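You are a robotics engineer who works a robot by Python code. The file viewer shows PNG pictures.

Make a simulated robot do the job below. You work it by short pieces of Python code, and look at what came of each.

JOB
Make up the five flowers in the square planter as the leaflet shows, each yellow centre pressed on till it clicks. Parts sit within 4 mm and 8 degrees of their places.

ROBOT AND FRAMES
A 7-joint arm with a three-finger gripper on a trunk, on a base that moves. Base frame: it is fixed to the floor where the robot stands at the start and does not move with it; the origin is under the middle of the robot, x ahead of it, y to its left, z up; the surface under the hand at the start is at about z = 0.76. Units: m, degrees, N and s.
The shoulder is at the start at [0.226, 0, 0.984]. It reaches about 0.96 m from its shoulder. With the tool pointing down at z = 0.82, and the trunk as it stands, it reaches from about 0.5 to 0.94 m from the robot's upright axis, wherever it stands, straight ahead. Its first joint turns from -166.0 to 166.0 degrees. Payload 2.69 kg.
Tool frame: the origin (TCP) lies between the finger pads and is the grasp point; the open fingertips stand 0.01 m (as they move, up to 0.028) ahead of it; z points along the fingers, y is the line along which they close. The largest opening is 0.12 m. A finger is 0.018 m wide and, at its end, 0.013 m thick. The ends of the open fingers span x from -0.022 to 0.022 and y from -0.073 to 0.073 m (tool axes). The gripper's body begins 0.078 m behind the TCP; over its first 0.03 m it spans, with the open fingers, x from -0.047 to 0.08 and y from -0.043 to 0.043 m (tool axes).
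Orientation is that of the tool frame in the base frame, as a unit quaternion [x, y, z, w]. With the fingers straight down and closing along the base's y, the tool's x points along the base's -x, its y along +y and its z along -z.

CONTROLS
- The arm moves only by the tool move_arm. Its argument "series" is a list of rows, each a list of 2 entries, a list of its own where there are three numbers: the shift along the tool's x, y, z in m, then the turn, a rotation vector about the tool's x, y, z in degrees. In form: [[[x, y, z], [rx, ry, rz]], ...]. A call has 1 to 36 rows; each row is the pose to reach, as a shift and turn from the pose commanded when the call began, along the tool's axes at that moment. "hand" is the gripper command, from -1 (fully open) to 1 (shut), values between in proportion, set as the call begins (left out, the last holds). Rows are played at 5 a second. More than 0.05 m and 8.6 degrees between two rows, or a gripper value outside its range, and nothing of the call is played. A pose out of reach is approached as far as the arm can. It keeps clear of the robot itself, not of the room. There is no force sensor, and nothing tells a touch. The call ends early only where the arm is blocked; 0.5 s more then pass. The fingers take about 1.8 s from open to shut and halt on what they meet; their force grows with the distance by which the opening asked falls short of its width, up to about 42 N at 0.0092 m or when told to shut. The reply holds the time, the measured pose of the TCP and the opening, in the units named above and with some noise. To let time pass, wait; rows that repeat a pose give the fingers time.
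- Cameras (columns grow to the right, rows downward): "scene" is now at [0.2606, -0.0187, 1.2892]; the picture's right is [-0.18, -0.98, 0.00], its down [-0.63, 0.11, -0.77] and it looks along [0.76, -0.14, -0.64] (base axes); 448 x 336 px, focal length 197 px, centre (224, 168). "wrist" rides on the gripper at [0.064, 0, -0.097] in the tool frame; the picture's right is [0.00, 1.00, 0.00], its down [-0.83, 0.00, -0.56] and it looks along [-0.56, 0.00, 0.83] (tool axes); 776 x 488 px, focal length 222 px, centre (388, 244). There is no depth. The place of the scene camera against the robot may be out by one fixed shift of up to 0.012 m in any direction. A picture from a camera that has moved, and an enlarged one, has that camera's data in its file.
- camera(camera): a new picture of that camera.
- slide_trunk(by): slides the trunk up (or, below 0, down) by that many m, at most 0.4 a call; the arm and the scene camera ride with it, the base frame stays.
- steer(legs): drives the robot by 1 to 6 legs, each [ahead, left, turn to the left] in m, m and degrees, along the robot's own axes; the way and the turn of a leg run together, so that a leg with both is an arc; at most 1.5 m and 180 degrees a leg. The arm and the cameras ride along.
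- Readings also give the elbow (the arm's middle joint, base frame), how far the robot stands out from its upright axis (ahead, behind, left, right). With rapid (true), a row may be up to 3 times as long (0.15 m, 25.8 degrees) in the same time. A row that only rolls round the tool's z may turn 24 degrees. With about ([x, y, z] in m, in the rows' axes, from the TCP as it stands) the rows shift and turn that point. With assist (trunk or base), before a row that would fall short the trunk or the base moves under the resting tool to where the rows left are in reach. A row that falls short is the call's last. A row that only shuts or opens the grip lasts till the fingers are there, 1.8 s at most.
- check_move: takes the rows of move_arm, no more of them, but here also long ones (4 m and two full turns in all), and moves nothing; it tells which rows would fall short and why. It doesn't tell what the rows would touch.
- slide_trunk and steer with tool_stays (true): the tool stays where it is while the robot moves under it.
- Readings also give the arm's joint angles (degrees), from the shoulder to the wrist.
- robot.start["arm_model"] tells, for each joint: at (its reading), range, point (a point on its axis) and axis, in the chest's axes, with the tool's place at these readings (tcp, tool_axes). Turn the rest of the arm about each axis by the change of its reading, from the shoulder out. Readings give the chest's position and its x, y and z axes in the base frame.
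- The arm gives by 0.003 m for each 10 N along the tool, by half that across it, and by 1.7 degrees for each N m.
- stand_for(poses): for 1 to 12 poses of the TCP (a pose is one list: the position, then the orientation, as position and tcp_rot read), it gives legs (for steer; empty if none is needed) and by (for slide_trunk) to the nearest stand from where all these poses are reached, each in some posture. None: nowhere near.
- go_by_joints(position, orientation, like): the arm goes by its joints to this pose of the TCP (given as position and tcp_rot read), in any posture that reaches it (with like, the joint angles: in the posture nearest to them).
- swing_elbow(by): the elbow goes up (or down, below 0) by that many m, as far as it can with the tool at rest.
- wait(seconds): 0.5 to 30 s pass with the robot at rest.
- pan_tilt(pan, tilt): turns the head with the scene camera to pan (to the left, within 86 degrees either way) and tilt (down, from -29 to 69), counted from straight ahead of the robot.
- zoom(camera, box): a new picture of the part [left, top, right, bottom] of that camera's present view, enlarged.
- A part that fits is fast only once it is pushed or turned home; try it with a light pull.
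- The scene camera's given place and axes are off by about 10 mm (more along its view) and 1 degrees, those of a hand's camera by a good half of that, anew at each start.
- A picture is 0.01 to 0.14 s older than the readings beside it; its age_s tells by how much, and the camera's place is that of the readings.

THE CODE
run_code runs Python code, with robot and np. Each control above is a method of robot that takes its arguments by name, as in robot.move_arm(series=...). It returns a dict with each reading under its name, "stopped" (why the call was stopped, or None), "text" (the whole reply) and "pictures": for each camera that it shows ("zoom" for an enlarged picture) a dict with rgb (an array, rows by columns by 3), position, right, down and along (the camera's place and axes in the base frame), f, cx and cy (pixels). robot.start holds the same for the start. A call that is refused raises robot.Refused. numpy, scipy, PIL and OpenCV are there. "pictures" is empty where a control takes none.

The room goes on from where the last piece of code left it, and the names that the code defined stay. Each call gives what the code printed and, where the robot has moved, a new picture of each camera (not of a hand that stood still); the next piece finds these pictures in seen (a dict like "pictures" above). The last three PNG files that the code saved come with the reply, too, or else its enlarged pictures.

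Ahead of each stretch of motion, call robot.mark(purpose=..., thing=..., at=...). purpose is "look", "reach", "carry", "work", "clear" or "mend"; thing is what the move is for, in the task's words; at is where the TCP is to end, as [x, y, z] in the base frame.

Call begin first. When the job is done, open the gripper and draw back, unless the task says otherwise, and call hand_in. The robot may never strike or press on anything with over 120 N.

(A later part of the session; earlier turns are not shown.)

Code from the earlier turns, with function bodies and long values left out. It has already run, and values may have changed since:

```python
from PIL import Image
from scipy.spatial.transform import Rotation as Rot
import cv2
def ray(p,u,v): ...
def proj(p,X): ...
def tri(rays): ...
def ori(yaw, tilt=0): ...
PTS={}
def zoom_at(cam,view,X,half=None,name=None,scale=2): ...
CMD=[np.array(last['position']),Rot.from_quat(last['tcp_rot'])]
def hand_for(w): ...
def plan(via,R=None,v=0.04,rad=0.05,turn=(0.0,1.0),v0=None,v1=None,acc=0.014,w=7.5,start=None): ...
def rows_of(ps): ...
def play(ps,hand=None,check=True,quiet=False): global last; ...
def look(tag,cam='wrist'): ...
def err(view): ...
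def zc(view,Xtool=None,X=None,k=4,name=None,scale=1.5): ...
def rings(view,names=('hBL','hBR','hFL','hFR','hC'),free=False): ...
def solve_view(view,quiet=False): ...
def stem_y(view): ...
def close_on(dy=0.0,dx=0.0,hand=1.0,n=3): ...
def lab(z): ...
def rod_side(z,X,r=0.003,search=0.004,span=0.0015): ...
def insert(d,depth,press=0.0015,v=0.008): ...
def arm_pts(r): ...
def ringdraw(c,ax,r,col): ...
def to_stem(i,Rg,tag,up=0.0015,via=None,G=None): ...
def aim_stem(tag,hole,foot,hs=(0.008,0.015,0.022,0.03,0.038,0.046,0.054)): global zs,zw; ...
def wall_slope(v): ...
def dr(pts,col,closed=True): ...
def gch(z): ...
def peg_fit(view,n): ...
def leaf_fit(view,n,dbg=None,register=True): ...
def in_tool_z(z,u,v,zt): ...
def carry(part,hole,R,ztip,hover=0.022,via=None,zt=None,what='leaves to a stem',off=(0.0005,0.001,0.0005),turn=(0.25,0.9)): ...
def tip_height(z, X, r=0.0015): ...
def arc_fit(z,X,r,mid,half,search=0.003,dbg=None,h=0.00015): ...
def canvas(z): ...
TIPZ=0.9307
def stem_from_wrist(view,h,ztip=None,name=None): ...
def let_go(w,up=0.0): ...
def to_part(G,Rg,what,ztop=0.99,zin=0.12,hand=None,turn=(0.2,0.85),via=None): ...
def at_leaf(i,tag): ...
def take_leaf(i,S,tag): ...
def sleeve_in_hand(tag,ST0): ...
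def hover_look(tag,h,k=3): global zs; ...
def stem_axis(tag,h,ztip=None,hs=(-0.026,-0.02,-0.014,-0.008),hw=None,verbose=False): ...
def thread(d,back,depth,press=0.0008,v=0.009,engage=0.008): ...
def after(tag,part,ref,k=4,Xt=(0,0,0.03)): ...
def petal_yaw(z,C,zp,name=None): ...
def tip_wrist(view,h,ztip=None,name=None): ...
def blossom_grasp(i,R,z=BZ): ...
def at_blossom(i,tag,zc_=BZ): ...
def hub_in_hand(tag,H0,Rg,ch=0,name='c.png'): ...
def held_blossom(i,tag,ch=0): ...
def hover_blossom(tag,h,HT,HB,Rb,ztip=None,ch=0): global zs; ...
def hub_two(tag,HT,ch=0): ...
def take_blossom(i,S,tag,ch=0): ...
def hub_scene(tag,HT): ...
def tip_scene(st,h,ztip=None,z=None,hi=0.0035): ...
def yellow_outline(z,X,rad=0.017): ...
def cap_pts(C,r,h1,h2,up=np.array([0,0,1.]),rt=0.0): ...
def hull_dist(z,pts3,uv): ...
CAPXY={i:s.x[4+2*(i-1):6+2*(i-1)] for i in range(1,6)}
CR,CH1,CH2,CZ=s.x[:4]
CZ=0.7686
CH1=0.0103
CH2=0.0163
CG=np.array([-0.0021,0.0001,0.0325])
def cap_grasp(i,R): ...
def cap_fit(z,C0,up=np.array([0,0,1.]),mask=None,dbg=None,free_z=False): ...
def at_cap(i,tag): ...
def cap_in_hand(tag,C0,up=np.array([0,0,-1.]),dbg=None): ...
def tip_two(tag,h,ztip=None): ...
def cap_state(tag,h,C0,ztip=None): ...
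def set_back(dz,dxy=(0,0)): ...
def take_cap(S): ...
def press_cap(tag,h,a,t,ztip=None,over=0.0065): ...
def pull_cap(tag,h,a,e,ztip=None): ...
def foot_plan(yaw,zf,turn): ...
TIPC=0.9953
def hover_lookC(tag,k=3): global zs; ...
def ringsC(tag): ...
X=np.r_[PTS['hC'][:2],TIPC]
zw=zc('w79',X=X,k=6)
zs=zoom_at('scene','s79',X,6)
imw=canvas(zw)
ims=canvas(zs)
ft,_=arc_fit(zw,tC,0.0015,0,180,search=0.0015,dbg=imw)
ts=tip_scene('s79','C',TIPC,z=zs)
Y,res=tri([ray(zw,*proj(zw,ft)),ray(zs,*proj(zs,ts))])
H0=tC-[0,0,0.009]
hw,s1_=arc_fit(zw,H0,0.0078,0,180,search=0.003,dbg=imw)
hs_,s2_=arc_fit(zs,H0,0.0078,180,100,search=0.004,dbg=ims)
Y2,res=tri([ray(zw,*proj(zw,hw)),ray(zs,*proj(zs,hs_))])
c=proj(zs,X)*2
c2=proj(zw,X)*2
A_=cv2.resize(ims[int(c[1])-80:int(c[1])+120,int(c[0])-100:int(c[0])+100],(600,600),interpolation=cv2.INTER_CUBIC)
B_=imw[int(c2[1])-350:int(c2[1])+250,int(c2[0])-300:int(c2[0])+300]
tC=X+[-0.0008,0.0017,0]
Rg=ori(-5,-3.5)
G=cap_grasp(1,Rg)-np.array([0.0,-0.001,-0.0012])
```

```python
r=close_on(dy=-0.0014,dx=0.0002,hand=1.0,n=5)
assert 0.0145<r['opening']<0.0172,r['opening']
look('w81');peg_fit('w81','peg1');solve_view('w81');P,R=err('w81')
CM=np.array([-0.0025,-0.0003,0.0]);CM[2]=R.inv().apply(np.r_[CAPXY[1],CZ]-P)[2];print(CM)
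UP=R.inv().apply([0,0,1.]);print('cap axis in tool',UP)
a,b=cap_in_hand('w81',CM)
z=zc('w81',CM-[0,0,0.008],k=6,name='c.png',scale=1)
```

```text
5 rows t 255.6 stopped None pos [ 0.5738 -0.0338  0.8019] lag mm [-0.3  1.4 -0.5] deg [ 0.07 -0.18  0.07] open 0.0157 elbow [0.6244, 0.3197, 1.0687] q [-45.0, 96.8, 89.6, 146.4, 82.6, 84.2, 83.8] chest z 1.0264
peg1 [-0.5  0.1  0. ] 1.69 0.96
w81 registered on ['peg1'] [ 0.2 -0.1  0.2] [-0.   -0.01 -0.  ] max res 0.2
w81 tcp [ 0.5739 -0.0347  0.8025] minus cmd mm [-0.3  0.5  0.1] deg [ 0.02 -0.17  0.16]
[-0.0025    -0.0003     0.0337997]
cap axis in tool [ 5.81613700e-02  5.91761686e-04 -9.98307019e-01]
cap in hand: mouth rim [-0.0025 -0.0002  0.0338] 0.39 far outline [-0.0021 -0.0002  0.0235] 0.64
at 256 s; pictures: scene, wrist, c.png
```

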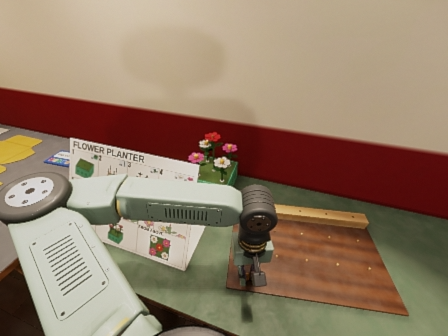

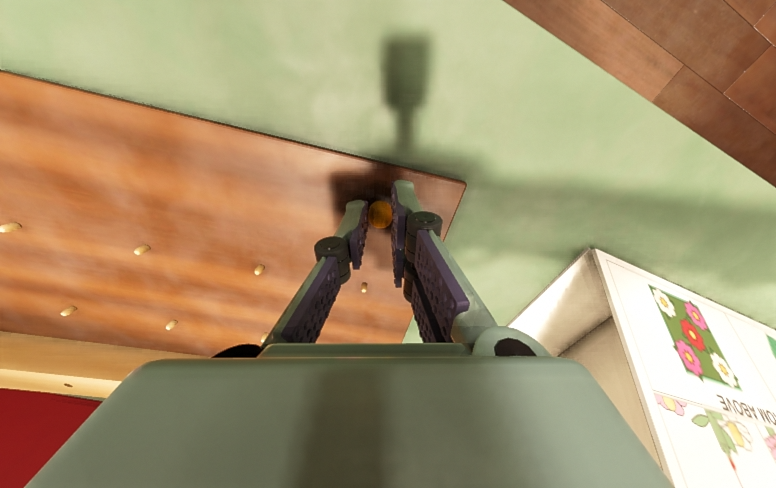

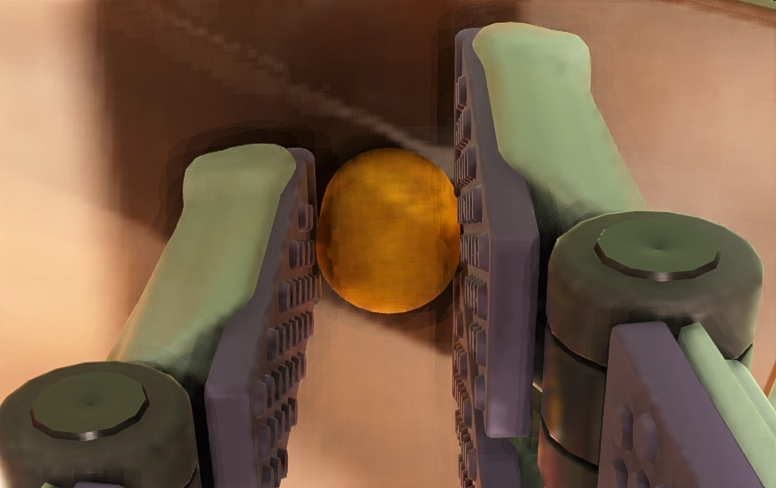

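```python
Rp=ori(-5,-1.75);CM=np.array([-0.0026,-0.0002,0.0338])
r=carry(CM,'hC',Rp,TIPC,hover=0.025,off=(0.0002-0.0008,0.0015+0.0017,0.0012),via=[[0.655,-0.045,1.02],[0.80,-0.05,1.058]],zt=1.058,what='yellow centre to the red flower')
look('w82');rings('w82',names=('hC','hBR'));solve_view('w82');P,R=err('w82')
look('s82','scene');rings('s82');solve_view('s82')
zs=zoom_at('scene','s82',PTS['hC']+[0,0,0.14],6,'b.png',2)
z=zc('w82',[0,0,0.06],k=5,name='a.png',scale=1.2)
a,b=cap_in_hand('w82',CM);t=tip_two('w82','C',TIPC)
print('mouth - tip',((P+R.apply(a)-t)*1e3).round(1),'earlier tip',((P+R.apply(a)-tC)*1e3).round(1))
```

```text
19 rows t 260.0 stopped None pos [0.9469 0.0023 1.0554] lag mm [-0.9 -0.6  0. ] deg [-0.08 -0.14 -0.04] open 0.0157 elbow [0.6727, 0.1851, 1.1556] q [-21.1, 109.5, 77.1, 55.7, 79.2, 112.6, 146.0] chest z 1.0282
swivel -1.8
w82 registered on ['hC'] [-0.2  0.6 -0.1] [0.02 0.01 0.  ] max res 0.3
w82 tcp [0.9469 0.0026 1.0558] minus cmd mm [-0.8 -0.3  0.4] deg [-0.   -0.04 -0.04]
s82 registered on ['hBL', 'hBR', 'hFL', 'hFR', 'hC'] [ 0.1  0.  -0. ] [-0. -0.  0.] max res 0.7
cap in hand: mouth rim [-0.0026 -0.0003  0.0338] 0.55 far outline [-0.0021 -0.0004  0.0235] 0.76
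C tip: wrist [-0.8  1.7] 0.49 hub [-1.4  2. ] with scene [-0.8  1.7] widths [5.7, 5.6, 5.8]
mouth - tip [-0.7  1.1 26.6] earlier tip [-0.7  1.1 26.6]
at 260 s; pictures: scene, wrist, b.png, a.png, c.png
```

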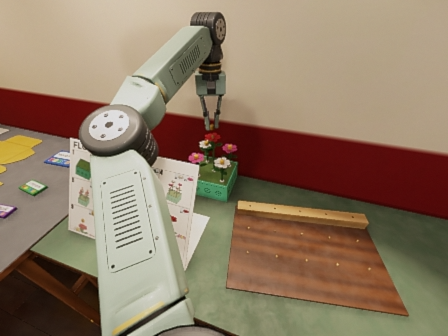

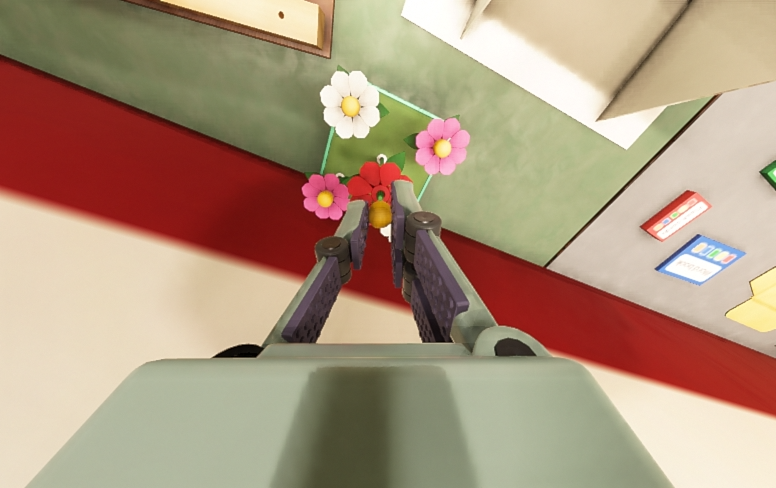

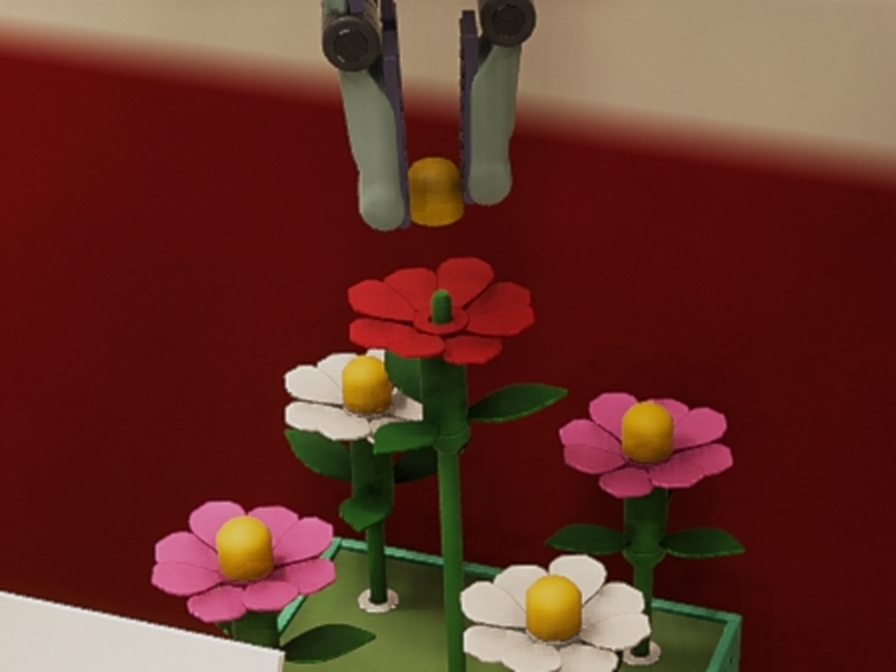

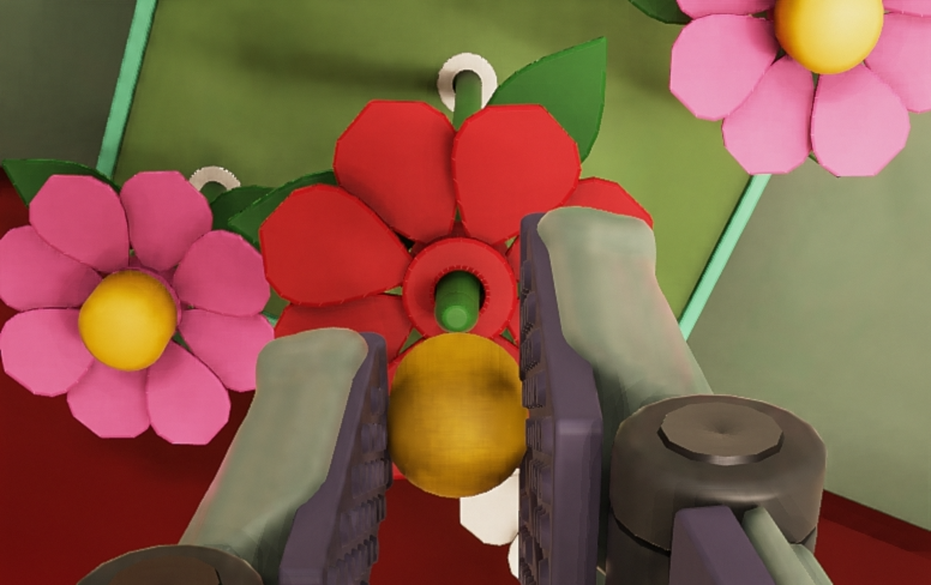

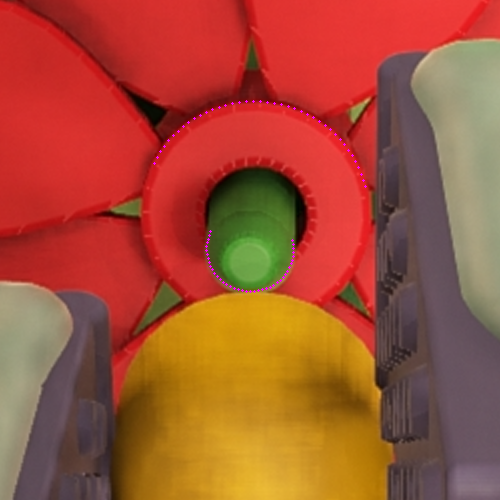

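```python
_rings=rings
def rings(view,names=None,free=False):
    return _rings(view,names or (('hC',) if view[0]=='w' else ('hBL','hBR','hFL','hFR','hC')),free)
e=press_cap('w82','C',a,t,TIPC,over=0.0063)
print(e)
if abs(e[2])<0.0015:
    e2=pull_cap('w82','C',a,e,TIPC)
    print(e2)
```

```text
10 rows t 262.2 stopped None pos [ 0.9473 -0.0023  1.021 ] lag mm [-1.9 -2.3  6.7] deg [ 0.02 -0.26 -0.16] open 0.0157 elbow [0.6757, 0.1949, 1.1371] q [-22.7, 106.5, 77.9, 60.6, 80.0, 109.6, 143.7] chest z 1.0274
w82p tcp [ 0.9472 -0.0017  1.0213] minus cmd mm [-2.  -1.7  7. ] deg [-0.06 -0.16 -0.08]
far outline x -0.0022 mouth minus seat [-1.1 -1.5  0.2]
[-0.00109963 -0.0014692   0.00022357]
3 rows t 263.2 stopped None pos [9.4860e-01 7.0000e-04 1.0244e+00] lag mm [-0.6  0.7 -1.9] deg [-0.07  0.09 -0.16] open 0.0157 elbow [0.675, 0.1931, 1.1386] q [-22.4, 107.0, 77.9, 59.5, 79.8, 110.2, 144.2] chest z 1.0266
w82q tcp [ 9.4800e-01 -7.0000e-04  1.0255e+00] minus cmd mm [-1.3 -0.7 -0.8] deg [-0.01  0.13 -0.1 ]
far outline x -0.0022 mouth minus seat [-0.5 -0.4  4.4]
[-0.00052648 -0.00041985  0.00441608]
at 263 s; pictures: scene, wrist, b.png, a.png
```

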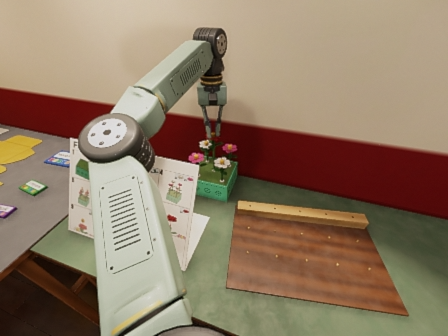

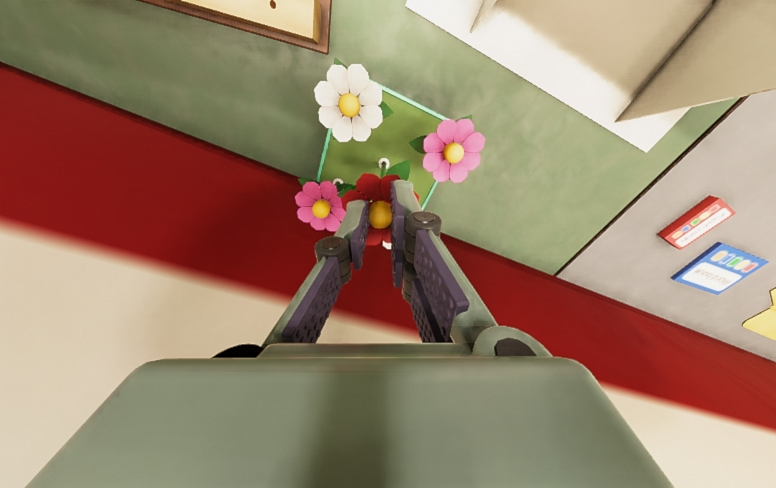

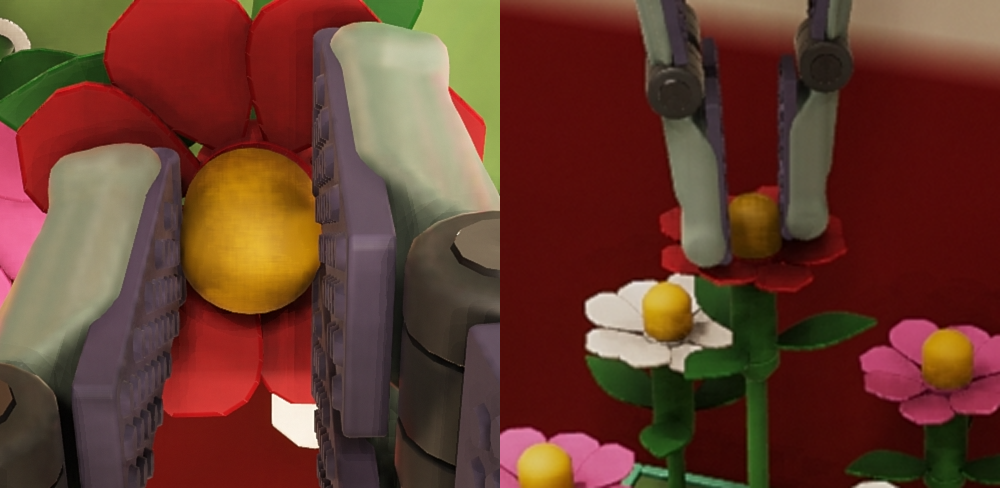

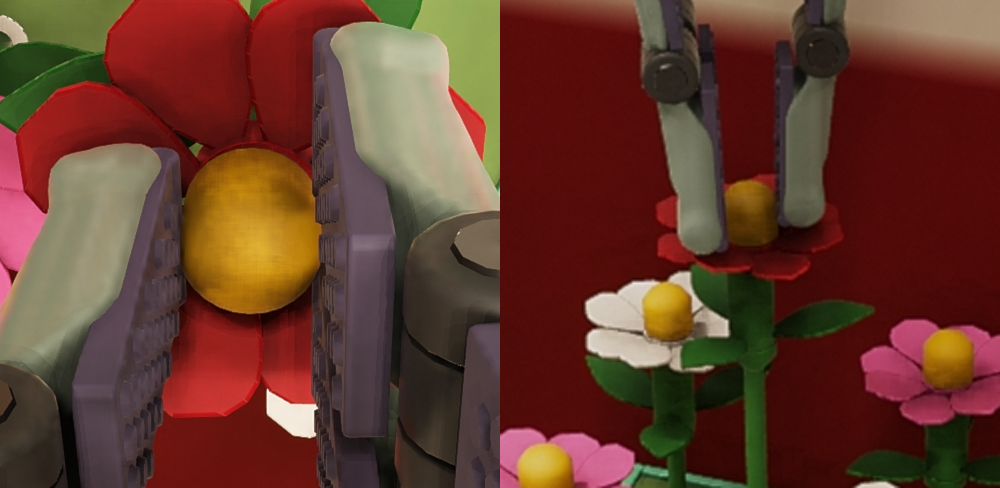

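```python
zw=zc('w82q',X=PTS['hC']+[0,0,0.01],k=6);im=canvas(zw)
c=proj(zw,PTS['hC'])*2
Image.fromarray(cv2.resize(im[int(c[1])-110:int(c[1])+140,int(c[0])-125:int(c[0])+125],(750,750),interpolation=cv2.INTER_CUBIC)).save('c.png')
look('s83','scene');rings('s83');solve_view('s83');zs=zoom_at('scene','s83',PTS['hC']+[0,0,0.08],6)
print([round(1e3*float(q[1]@(q[0]-PTS['hC'])),2) for q in [rod_side(zs,PTS['hC']+[0,0,h_],0.003,0.003) for h_ in (0.045,0.055,0.065,0.075,0.085,0.095)]])
print([round(1e3*float(q[1]@(q[0]-PTS['hC'])),2) for q in [rod_side(zw,PTS['hC']+[0,0,h_],0.003,0.002) for h_ in (0.005,0.01,0.02,0.03)]])
o_,s_=arc_fit(zw,PTS['hC'],0.003,175,80,search=0.001);print('stem near side at the soil',((o_-PTS['hC'])*1e3).round(2),s_)
```

```text
s83 registered on ['hBL', 'hBR', 'hFL', 'hFR', 'hC'] [ 0.1  0.  -0.1] [0. 0. 0.] max res 0.6
[1.12, -0.15, -0.18, -0.24, -0.24, -0.4]
[0.14, 0.03, 0.02, -0.05]
stem near side at the soil [-0.34  0.02  0.  ] 0.9045135149884143
at 263 s; pictures: c.png
```

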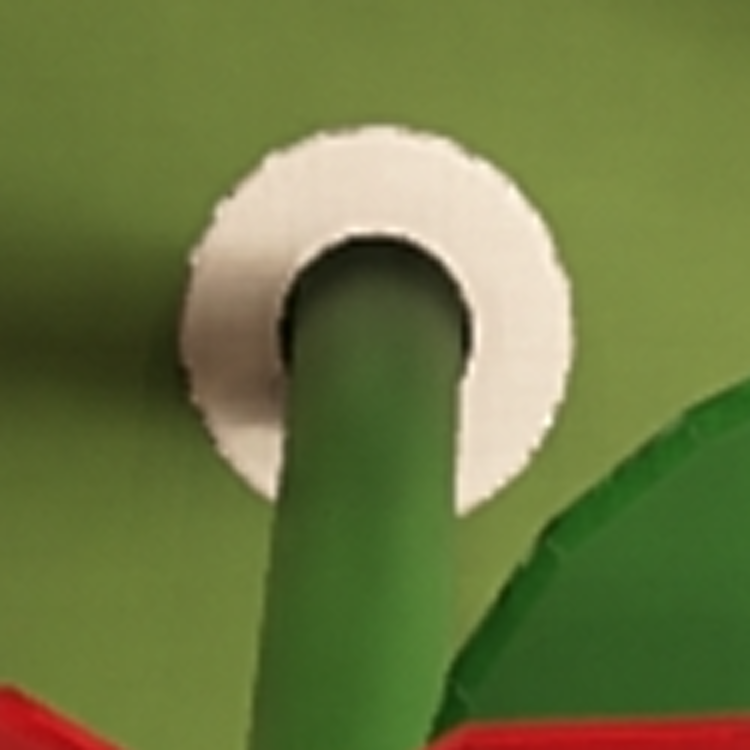

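```python
set_back(0.0043,(0.0004,0.0005));let_go(0.05)
look('w84');rings('w84');solve_view('w84');P,R=err('w84')
look('s84','scene');rings('s84');solve_view('s84')
zs=zoom_at('scene','s84',PTS['hC']+[0,0,0.10],6,'b.png',2)
def capoff(wt,st):
    for h in ('C','FR','BR','FL','BL'):
        C0=np.r_[PTS['h'+h][:2],(TIPC if h=='C' else TIPZ)-0.0081]
        try:
            zw=zc(wt,X=C0+[0,0,0.008],k=6);Cw,qw=cap_fit(zw,C0)
            z2=zoom_at('scene',st,C0,6);Cs,qs=cap_fit(z2,C0)
            Y,res=tri([ray(zw,*proj(zw,Cw+[0,0,0.007])),ray(z2,*proj(z2,Cs+[0,0,0.007]))])
            print(h,'wrist',((Cw-C0)[:2]*1e3).round(1),round(qw,2),'scene',((Cs-C0)[:2]*1e3).round(1),round(qs,2),'both',((Y-C0-[0,0,0.007])*1e3).round(1))
        except Exception as ex: print(h,'not seen',type(ex).__name__)
capoff('w84','s84')
z=zc('w84',[0,0,0.05],k=3,name='a.png',scale=1.2)
```

```text
2 rows t 263.9 stopped None pos [ 0.9492 -0.0015  1.0221] lag mm [-0.4 -2.   0.1] deg [-0.07  0.09 -0.16] open 0.0157 elbow [0.6769, 0.1935, 1.1401] q [-22.3, 106.7, 78.1, 59.5, 79.9, 109.9, 144.2] chest z 1.0267
w84 registered on ['hC'] [-0.4  0.4 -0.1] [0.01 0.01 0.  ] max res 0.2
w84 tcp [ 9.493e-01 -4.000e-04  1.021e+00] minus cmd mm [-0.3 -0.9 -0.9] deg [-0.04  0.06 -0.06]
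s84 registered on ['hBL', 'hBR', 'hFL', 'hFR', 'hC'] [ 0.1  0.  -0. ] [-0. -0.  0.] max res 0.7
C wrist [-5.4 -1.6] 0.68 scene [-4.9 -1.9] 0.75 both [-5.5 -1.7  0.3]
FR wrist [-2.1  0.2] 0.88 scene [-1.  -0.3] 0.37 both [-2.1  0.1  0.8]
BR wrist [-0.9 -0.2] 0.32 scene [-0.4 -0.5] 0.43 both [-1.  -0.2  0.3]
FL wrist [-2.7  0.5] 0.72 scene [-1.7  0.5] 0.32 both [-2.9  0.4  0.8]
BL wrist [-3.2 -0.1] 0.73 scene [-2.3 -0.6] 0.35 both [-3.8 -0.3  1. ]
at 265 s; pictures: scene, wrist, b.png, a.png
```

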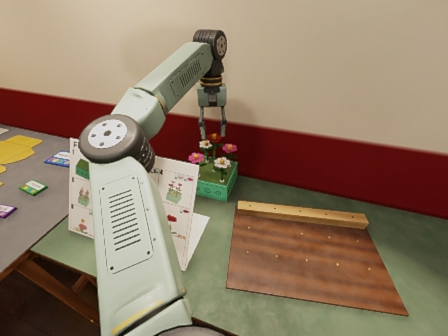

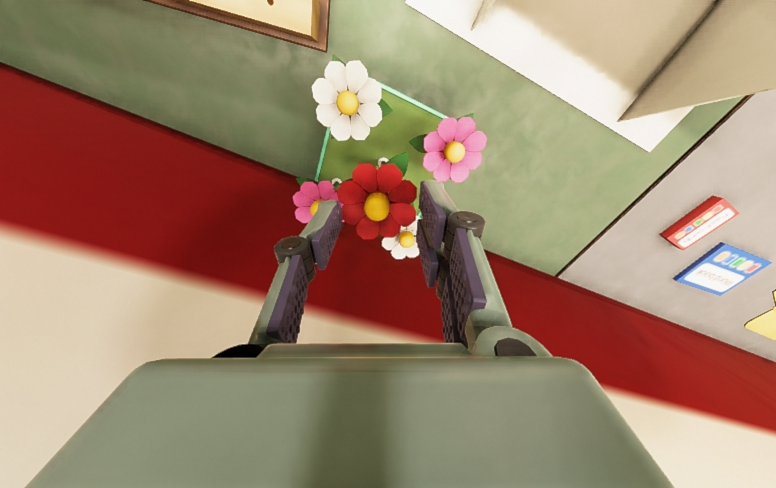

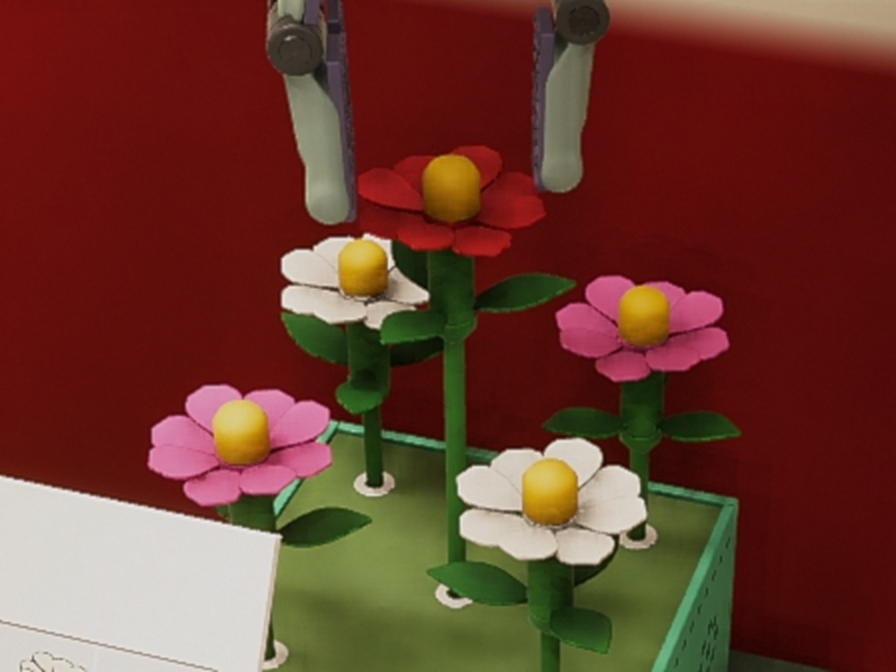

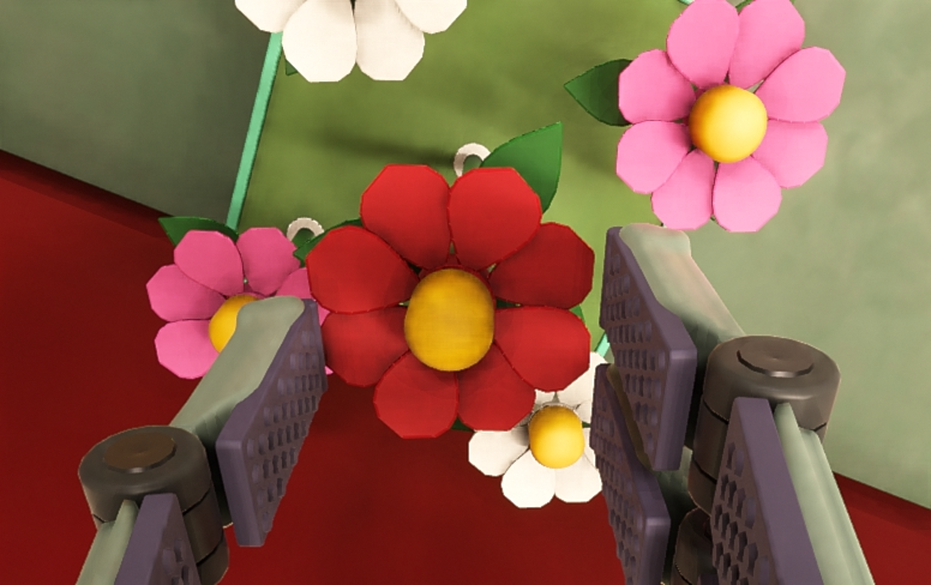

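```python
X=np.r_[PTS['hC'][:2],TIPC-0.0081]
Mnow=X+[-0.0053,-0.0017,0];dM=Mnow-(P+R.apply(a));print('shift to the cap',dM*1e3)
P1=CMD[0]+np.r_[dM[:2],0.0003]
robot.mark(purpose='mend',thing='stand the red flower upright',at=list(map(float,P1+[0.0074,0.0023,0])))
r=play([(P1,CMD[1])]*4,hand=hand_for(0.0143),check=False)
look('w85');rings('w85');solve_view('w85');P,R=err('w85')
a2,b2=cap_in_hand('w85',a)
print('mouth minus seat',((P+R.apply(a2)-X)*1e3).round(1))
z=zc('w85',[0,0,0.035],k=4,name='a.png',scale=1.2)
```

```text
shift to the cap [-6.15864228 -1.53809623  0.01496368]
4 rows t 266.0 stopped None pos [ 0.9425 -0.0023  1.0221] lag mm [-1.  -1.3 -0.2] deg [-0.07  0.09 -0.16] open 0.0158 elbow [0.6748, 0.1977, 1.1377] q [-23.2, 106.7, 77.6, 61.6, 79.4, 109.9, 142.9] chest z 1.0267
w85 registered on ['hC'] [-1.   0.5 -0.2] [0.02 0.03 0.  ] max res 0.5
w85 tcp [ 0.9428 -0.0022  1.0226] minus cmd mm [-0.7 -1.2  0.3] deg [-0.05  0.07 -0.03]
cap in hand: mouth rim [-0.0026 -0.0002  0.0338] 0.47 far outline [-0.0022 -0.0004  0.0235] 0.67
mouth minus seat [-5.6 -2.   1.6]
at 266 s; pictures: scene, wrist, a.png
```

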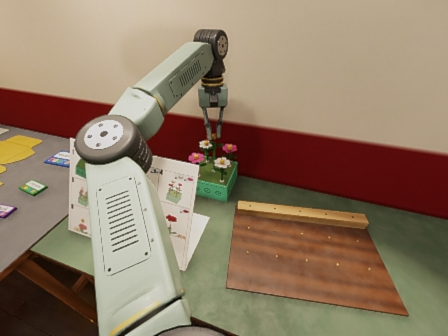

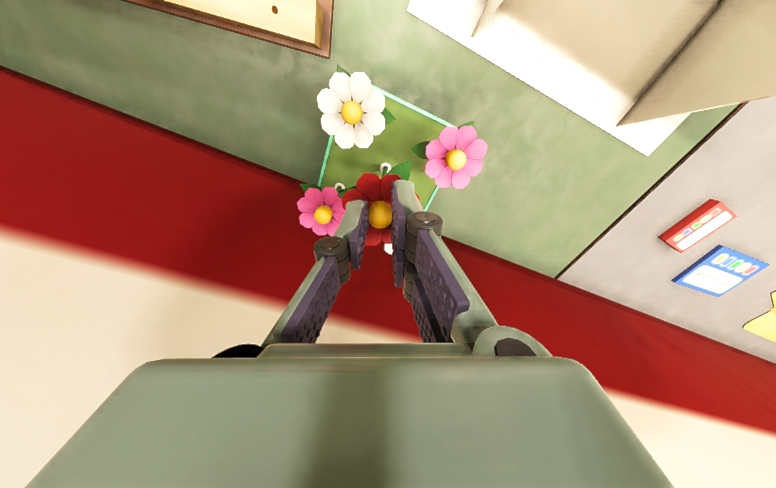

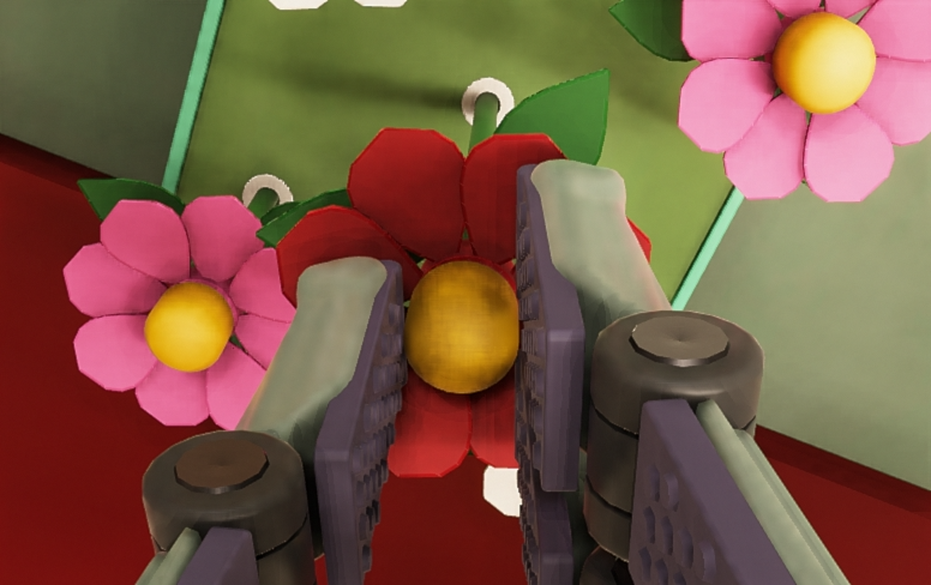

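```python
dM=np.array([0.0077,0.0027,0]);u=dM/np.linalg.norm(dM)
Rc=Rot.from_rotvec(np.radians(2.2)*np.cross([0,0,1.],u))
R0=CMD[1];M0=CMD[0]+R0.apply(a2)
ps=[]
for f_ in (0.35,0.75,1.0):
    Rk=Rot.from_rotvec(Rc.as_rotvec()*f_)*R0;ps.append((M0+dM*f_-Rk.apply(a2)+[0,0,-0.0002*f_],Rk))
r=play(ps)
look('w86');rings('w86');solve_view('w86');P,R=err('w86')
a3,b3=cap_in_hand('w86',a)
print('mouth minus seat',((P+R.apply(a3)-X)*1e3).round(1))
look('s86','scene');rings('s86');solve_view('s86');zs=zoom_at('scene','s86',PTS['hC']+[0,0,0.10],6,'b.png',2)
print([round(1e3*float(q[1]@(q[0]-PTS['hC'])),2) for q in [rod_side(zs,PTS['hC']+[0,0,h_],0.003,0.003) for h_ in (0.055,0.065,0.075,0.085,0.095)]])
zw=zc('w86',X=PTS['hC']+[0,0,0.01],k=6);im=canvas(zw);c=proj(zw,PTS['hC'])*2
Image.fromarray(cv2.resize(im[int(c[1])-110:int(c[1])+140,int(c[0])-125:int(c[0])+125],(750,750),interpolation=cv2.INTER_CUBIC)).save('c.png')
```

```text
3 rows t 267.1 stopped None pos [9.5250e-01 3.0000e-04 1.0223e+00] lag mm [ 0.1 -1.8  0.2] deg [-0.41  0.01 -0.02] open 0.0158 elbow [0.6782, 0.1866, 1.1372] q [-20.9, 106.5, 78.2, 55.6, 79.2, 111.2, 146.2] chest z 1.0267
w86 registered on ['hC'] [-1.1 -0.7 -0.1] [-0.02  0.03 -0.01] max res 0.4
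w86 tcp [9.520e-01 1.000e-03 1.023e+00] minus cmd mm [-0.4 -1.1  0.8] deg [-0.32  0.   -0.08]
cap in hand: mouth rim [-0.0026 -0.0002  0.0338] 0.49 far outline [-0.0022 -0.0003  0.0235] 0.69
mouth minus seat [2.3 0.8 1.9]
s86 registered on ['hBL', 'hBR', 'hFL', 'hFR', 'hC'] [ 0.1  0.  -0. ] [-0. -0. -0.] max res 0.7
[0.45, 0.47, 0.4, 0.5, 0.44]
at 267 s; pictures: scene, wrist, b.png, c.png
```

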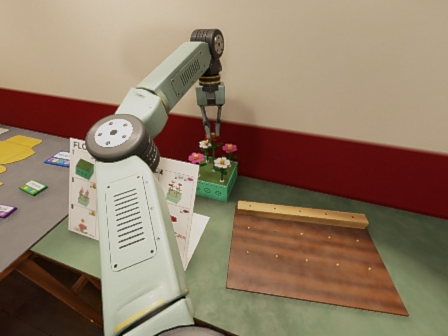

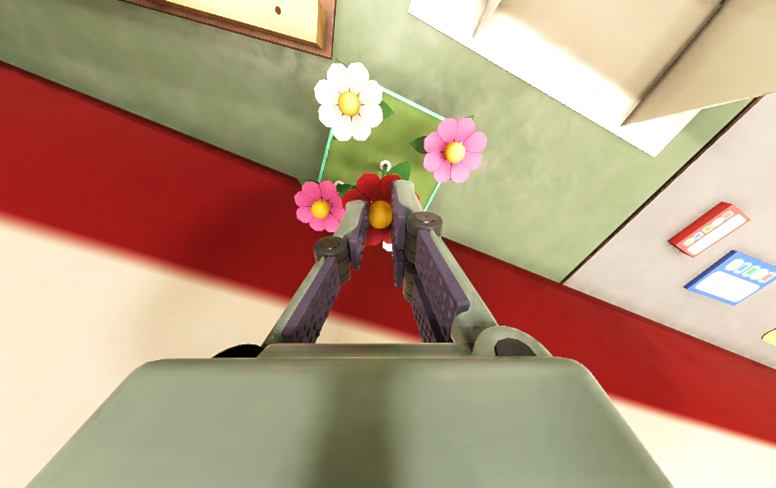

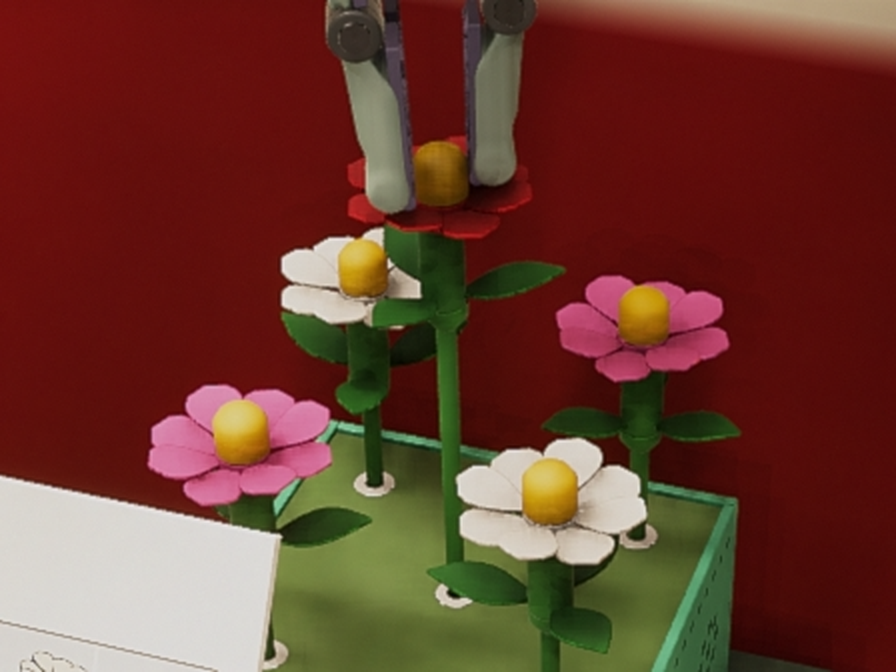

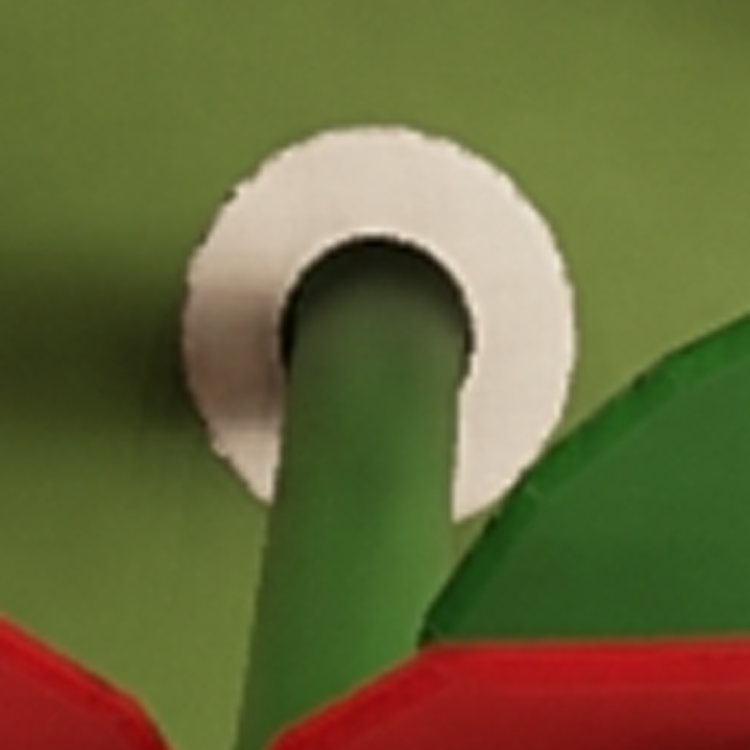

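```python
let_go(0.05)
look('w87');rings('w87');solve_view('w87');P,R=err('w87')
look('s87','scene');rings('s87');solve_view('s87')
zs=zoom_at('scene','s87',PTS['hC']+[0,0,0.10],6,'b.png',2)
capoff('w87','s87')
z=zc('w87',[0,0,0.05],k=3,name='a.png',scale=1.2)
```

```text
w87 registered on ['hC'] [0.7 0.9 0.1] [ 0.03 -0.02  0.01] max res 0.4
w87 tcp [0.9524 0.0011 1.0221] minus cmd mm [-0. -1. -0.] deg [-0.04  0.04 -0.  ]
s87 registered on ['hBL', 'hBR', 'hFL', 'hFR', 'hC'] [ 0.1  0.  -0. ] [-0. -0.  0.] max res 0.7
C wrist [3.1 0.9] 0.95 scene [4.5 0.8] 0.7 both [2.7 1.  1. ]
FR wrist [-2.1 -0. ] 0.88 scene [-1.1 -0.3] 0.37 both [-2.1 -0.   0.7]
BR wrist [-0.9 -0.2] 0.37 scene [-0.4 -0.5] 0.4 both [-1.  -0.2  0.4]
FL wrist [-2.8  0.4] 0.77 scene [-1.9  1. ] 0.32 both [-2.8  0.7  0.5]
BL wrist [-3.3 -0.2] 0.65 scene [-2.2 -0.7] 0.33 both [-3.9 -0.4  1.1]
at 268 s; pictures: scene, wrist, b.png, a.png
```

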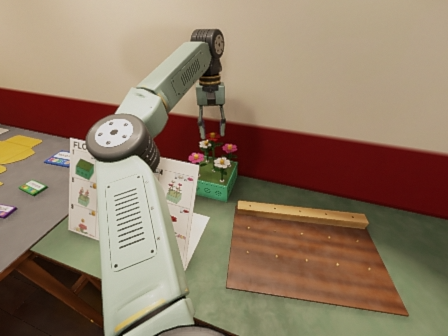

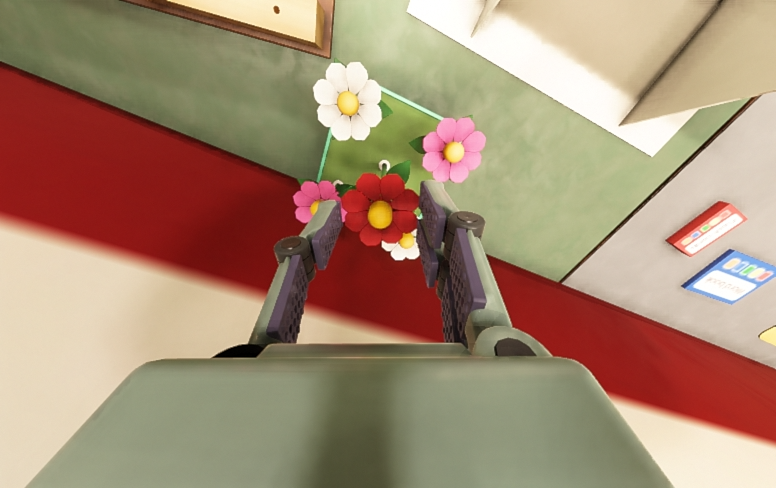

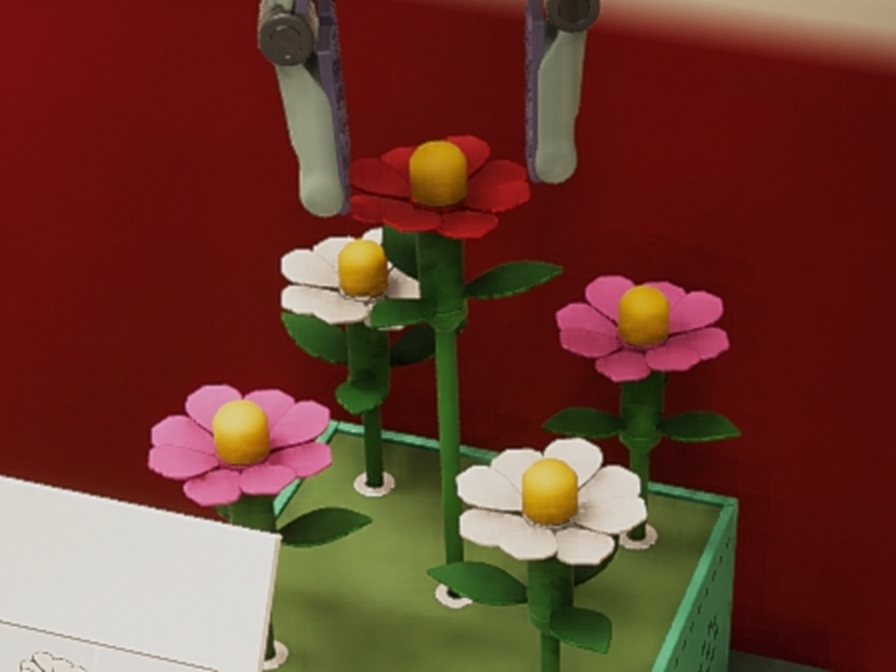

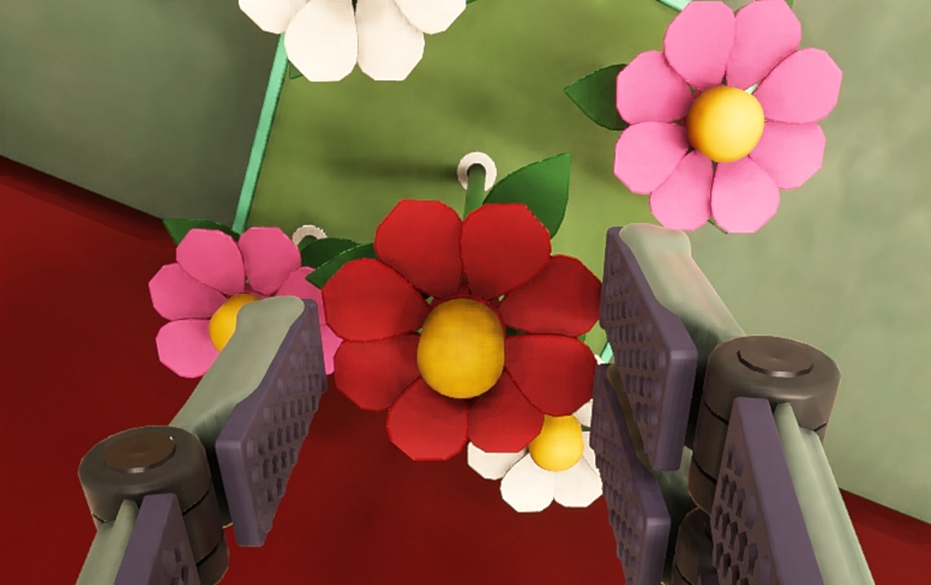

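```python
P=CMD[0];Ef=np.array([0.79,-0.125,1.07])
robot.mark(purpose='clear',thing='draw back from the finished planter',at=list(map(float,Ef)))
ps=plan([P+[0,0,0.04],Ef],ori(0,18),rad=0.03,v0=0.008,turn=(0.08,0.95))
r=play(ps,hand=-1.0)
look('w88');_rings('w88',('hC','hFR','hFL'));solve_view('w88');P,R=err('w88')
look('s88','scene');rings('s88');solve_view('s88')
zs=zoom_at('scene','s88',PTS['hC']+[0,0,0.06],5,'b.png',2)
capoff('w88','s88')
z=zc('w88',X=PTS['hC']+[0,0,0.07],k=2.5,name='a.png',scale=1.3)
```

```text
9 rows t 270.2 stopped None pos [ 0.7896 -0.1269  1.0681] lag mm [-0.4 -1.9 -1.9] deg [ 0.04 -0.06 -0.23] open 0.1195 elbow [0.6452, 0.214, 1.1934] q [-27.7, 115.4, 68.7, 102.2, 78.2, 100.4, 101.0] chest z 1.0267
w88 registered on ['hFR', 'hFL'] [0.2 0.2 0.3] [ 0.01 -0.01  0.  ] max res 0.2
w88 tcp [ 0.7896 -0.1258  1.0693] minus cmd mm [-0.4 -0.8 -0.7] deg [-0.05 -0.17 -0.13]
s88 registered on ['hBL', 'hBR', 'hFL', 'hFR', 'hC'] [ 0.1  0.  -0. ] [ 0.  0. -0.] max res 0.7
C wrist [3.7 1.8] 0.53 scene [4.3 0.9] 0.7 both [2.3 1.1 1. ]
FR wrist [-2.9 -0.1] 0.65 scene [-1.1 -0.3] 0.33 both [-3.2 -0.2  1. ]
BR wrist [-0.7  0.2] 0.52 scene [-0.5 -0.5] 0.47 both [-2.3 -0.1  1.3]
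FL wrist [-0.6  0.9] 0.12 scene [-2.2  0.4] 0.23 both [-1.2  0.5 -0.1]
BL wrist [-4.1 -0.3] 0.38 scene [-2.2 -0.7] 0.37 both [-4.6 -0.6  0.9]
at 270 s; pictures: scene, wrist, b.png, a.png
```

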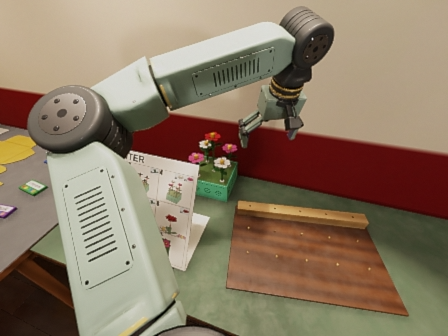

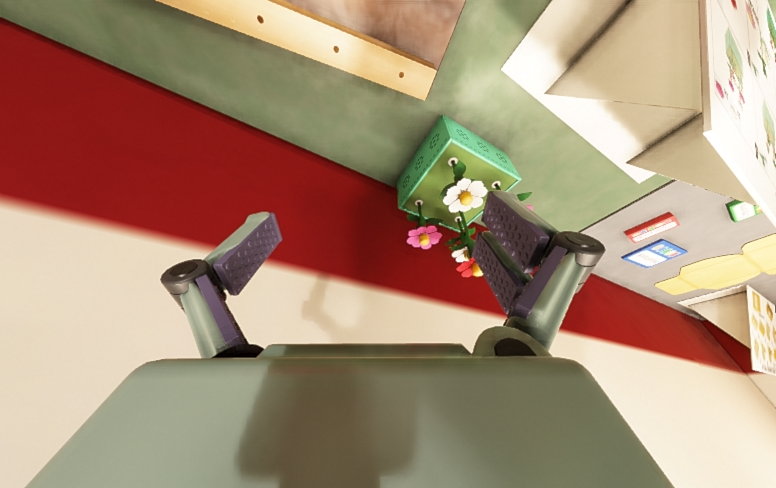

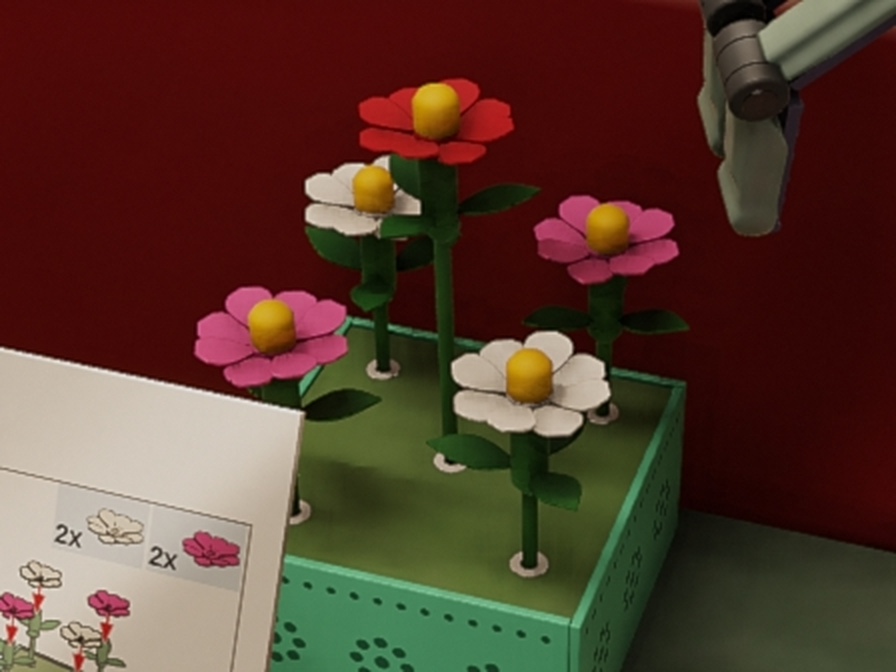

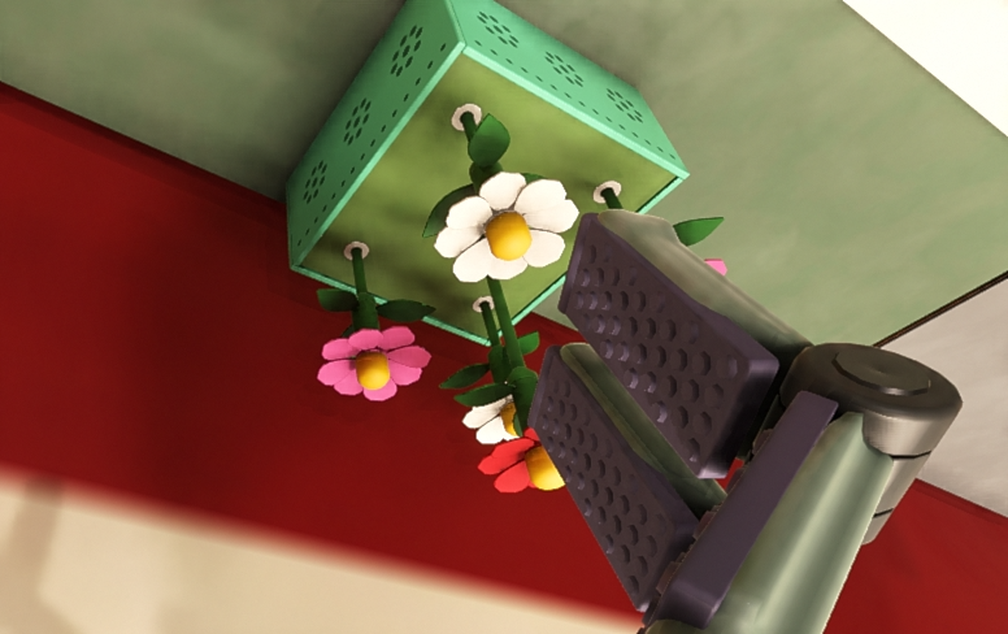

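Request:
hand_in()

```text
Handed in.
```

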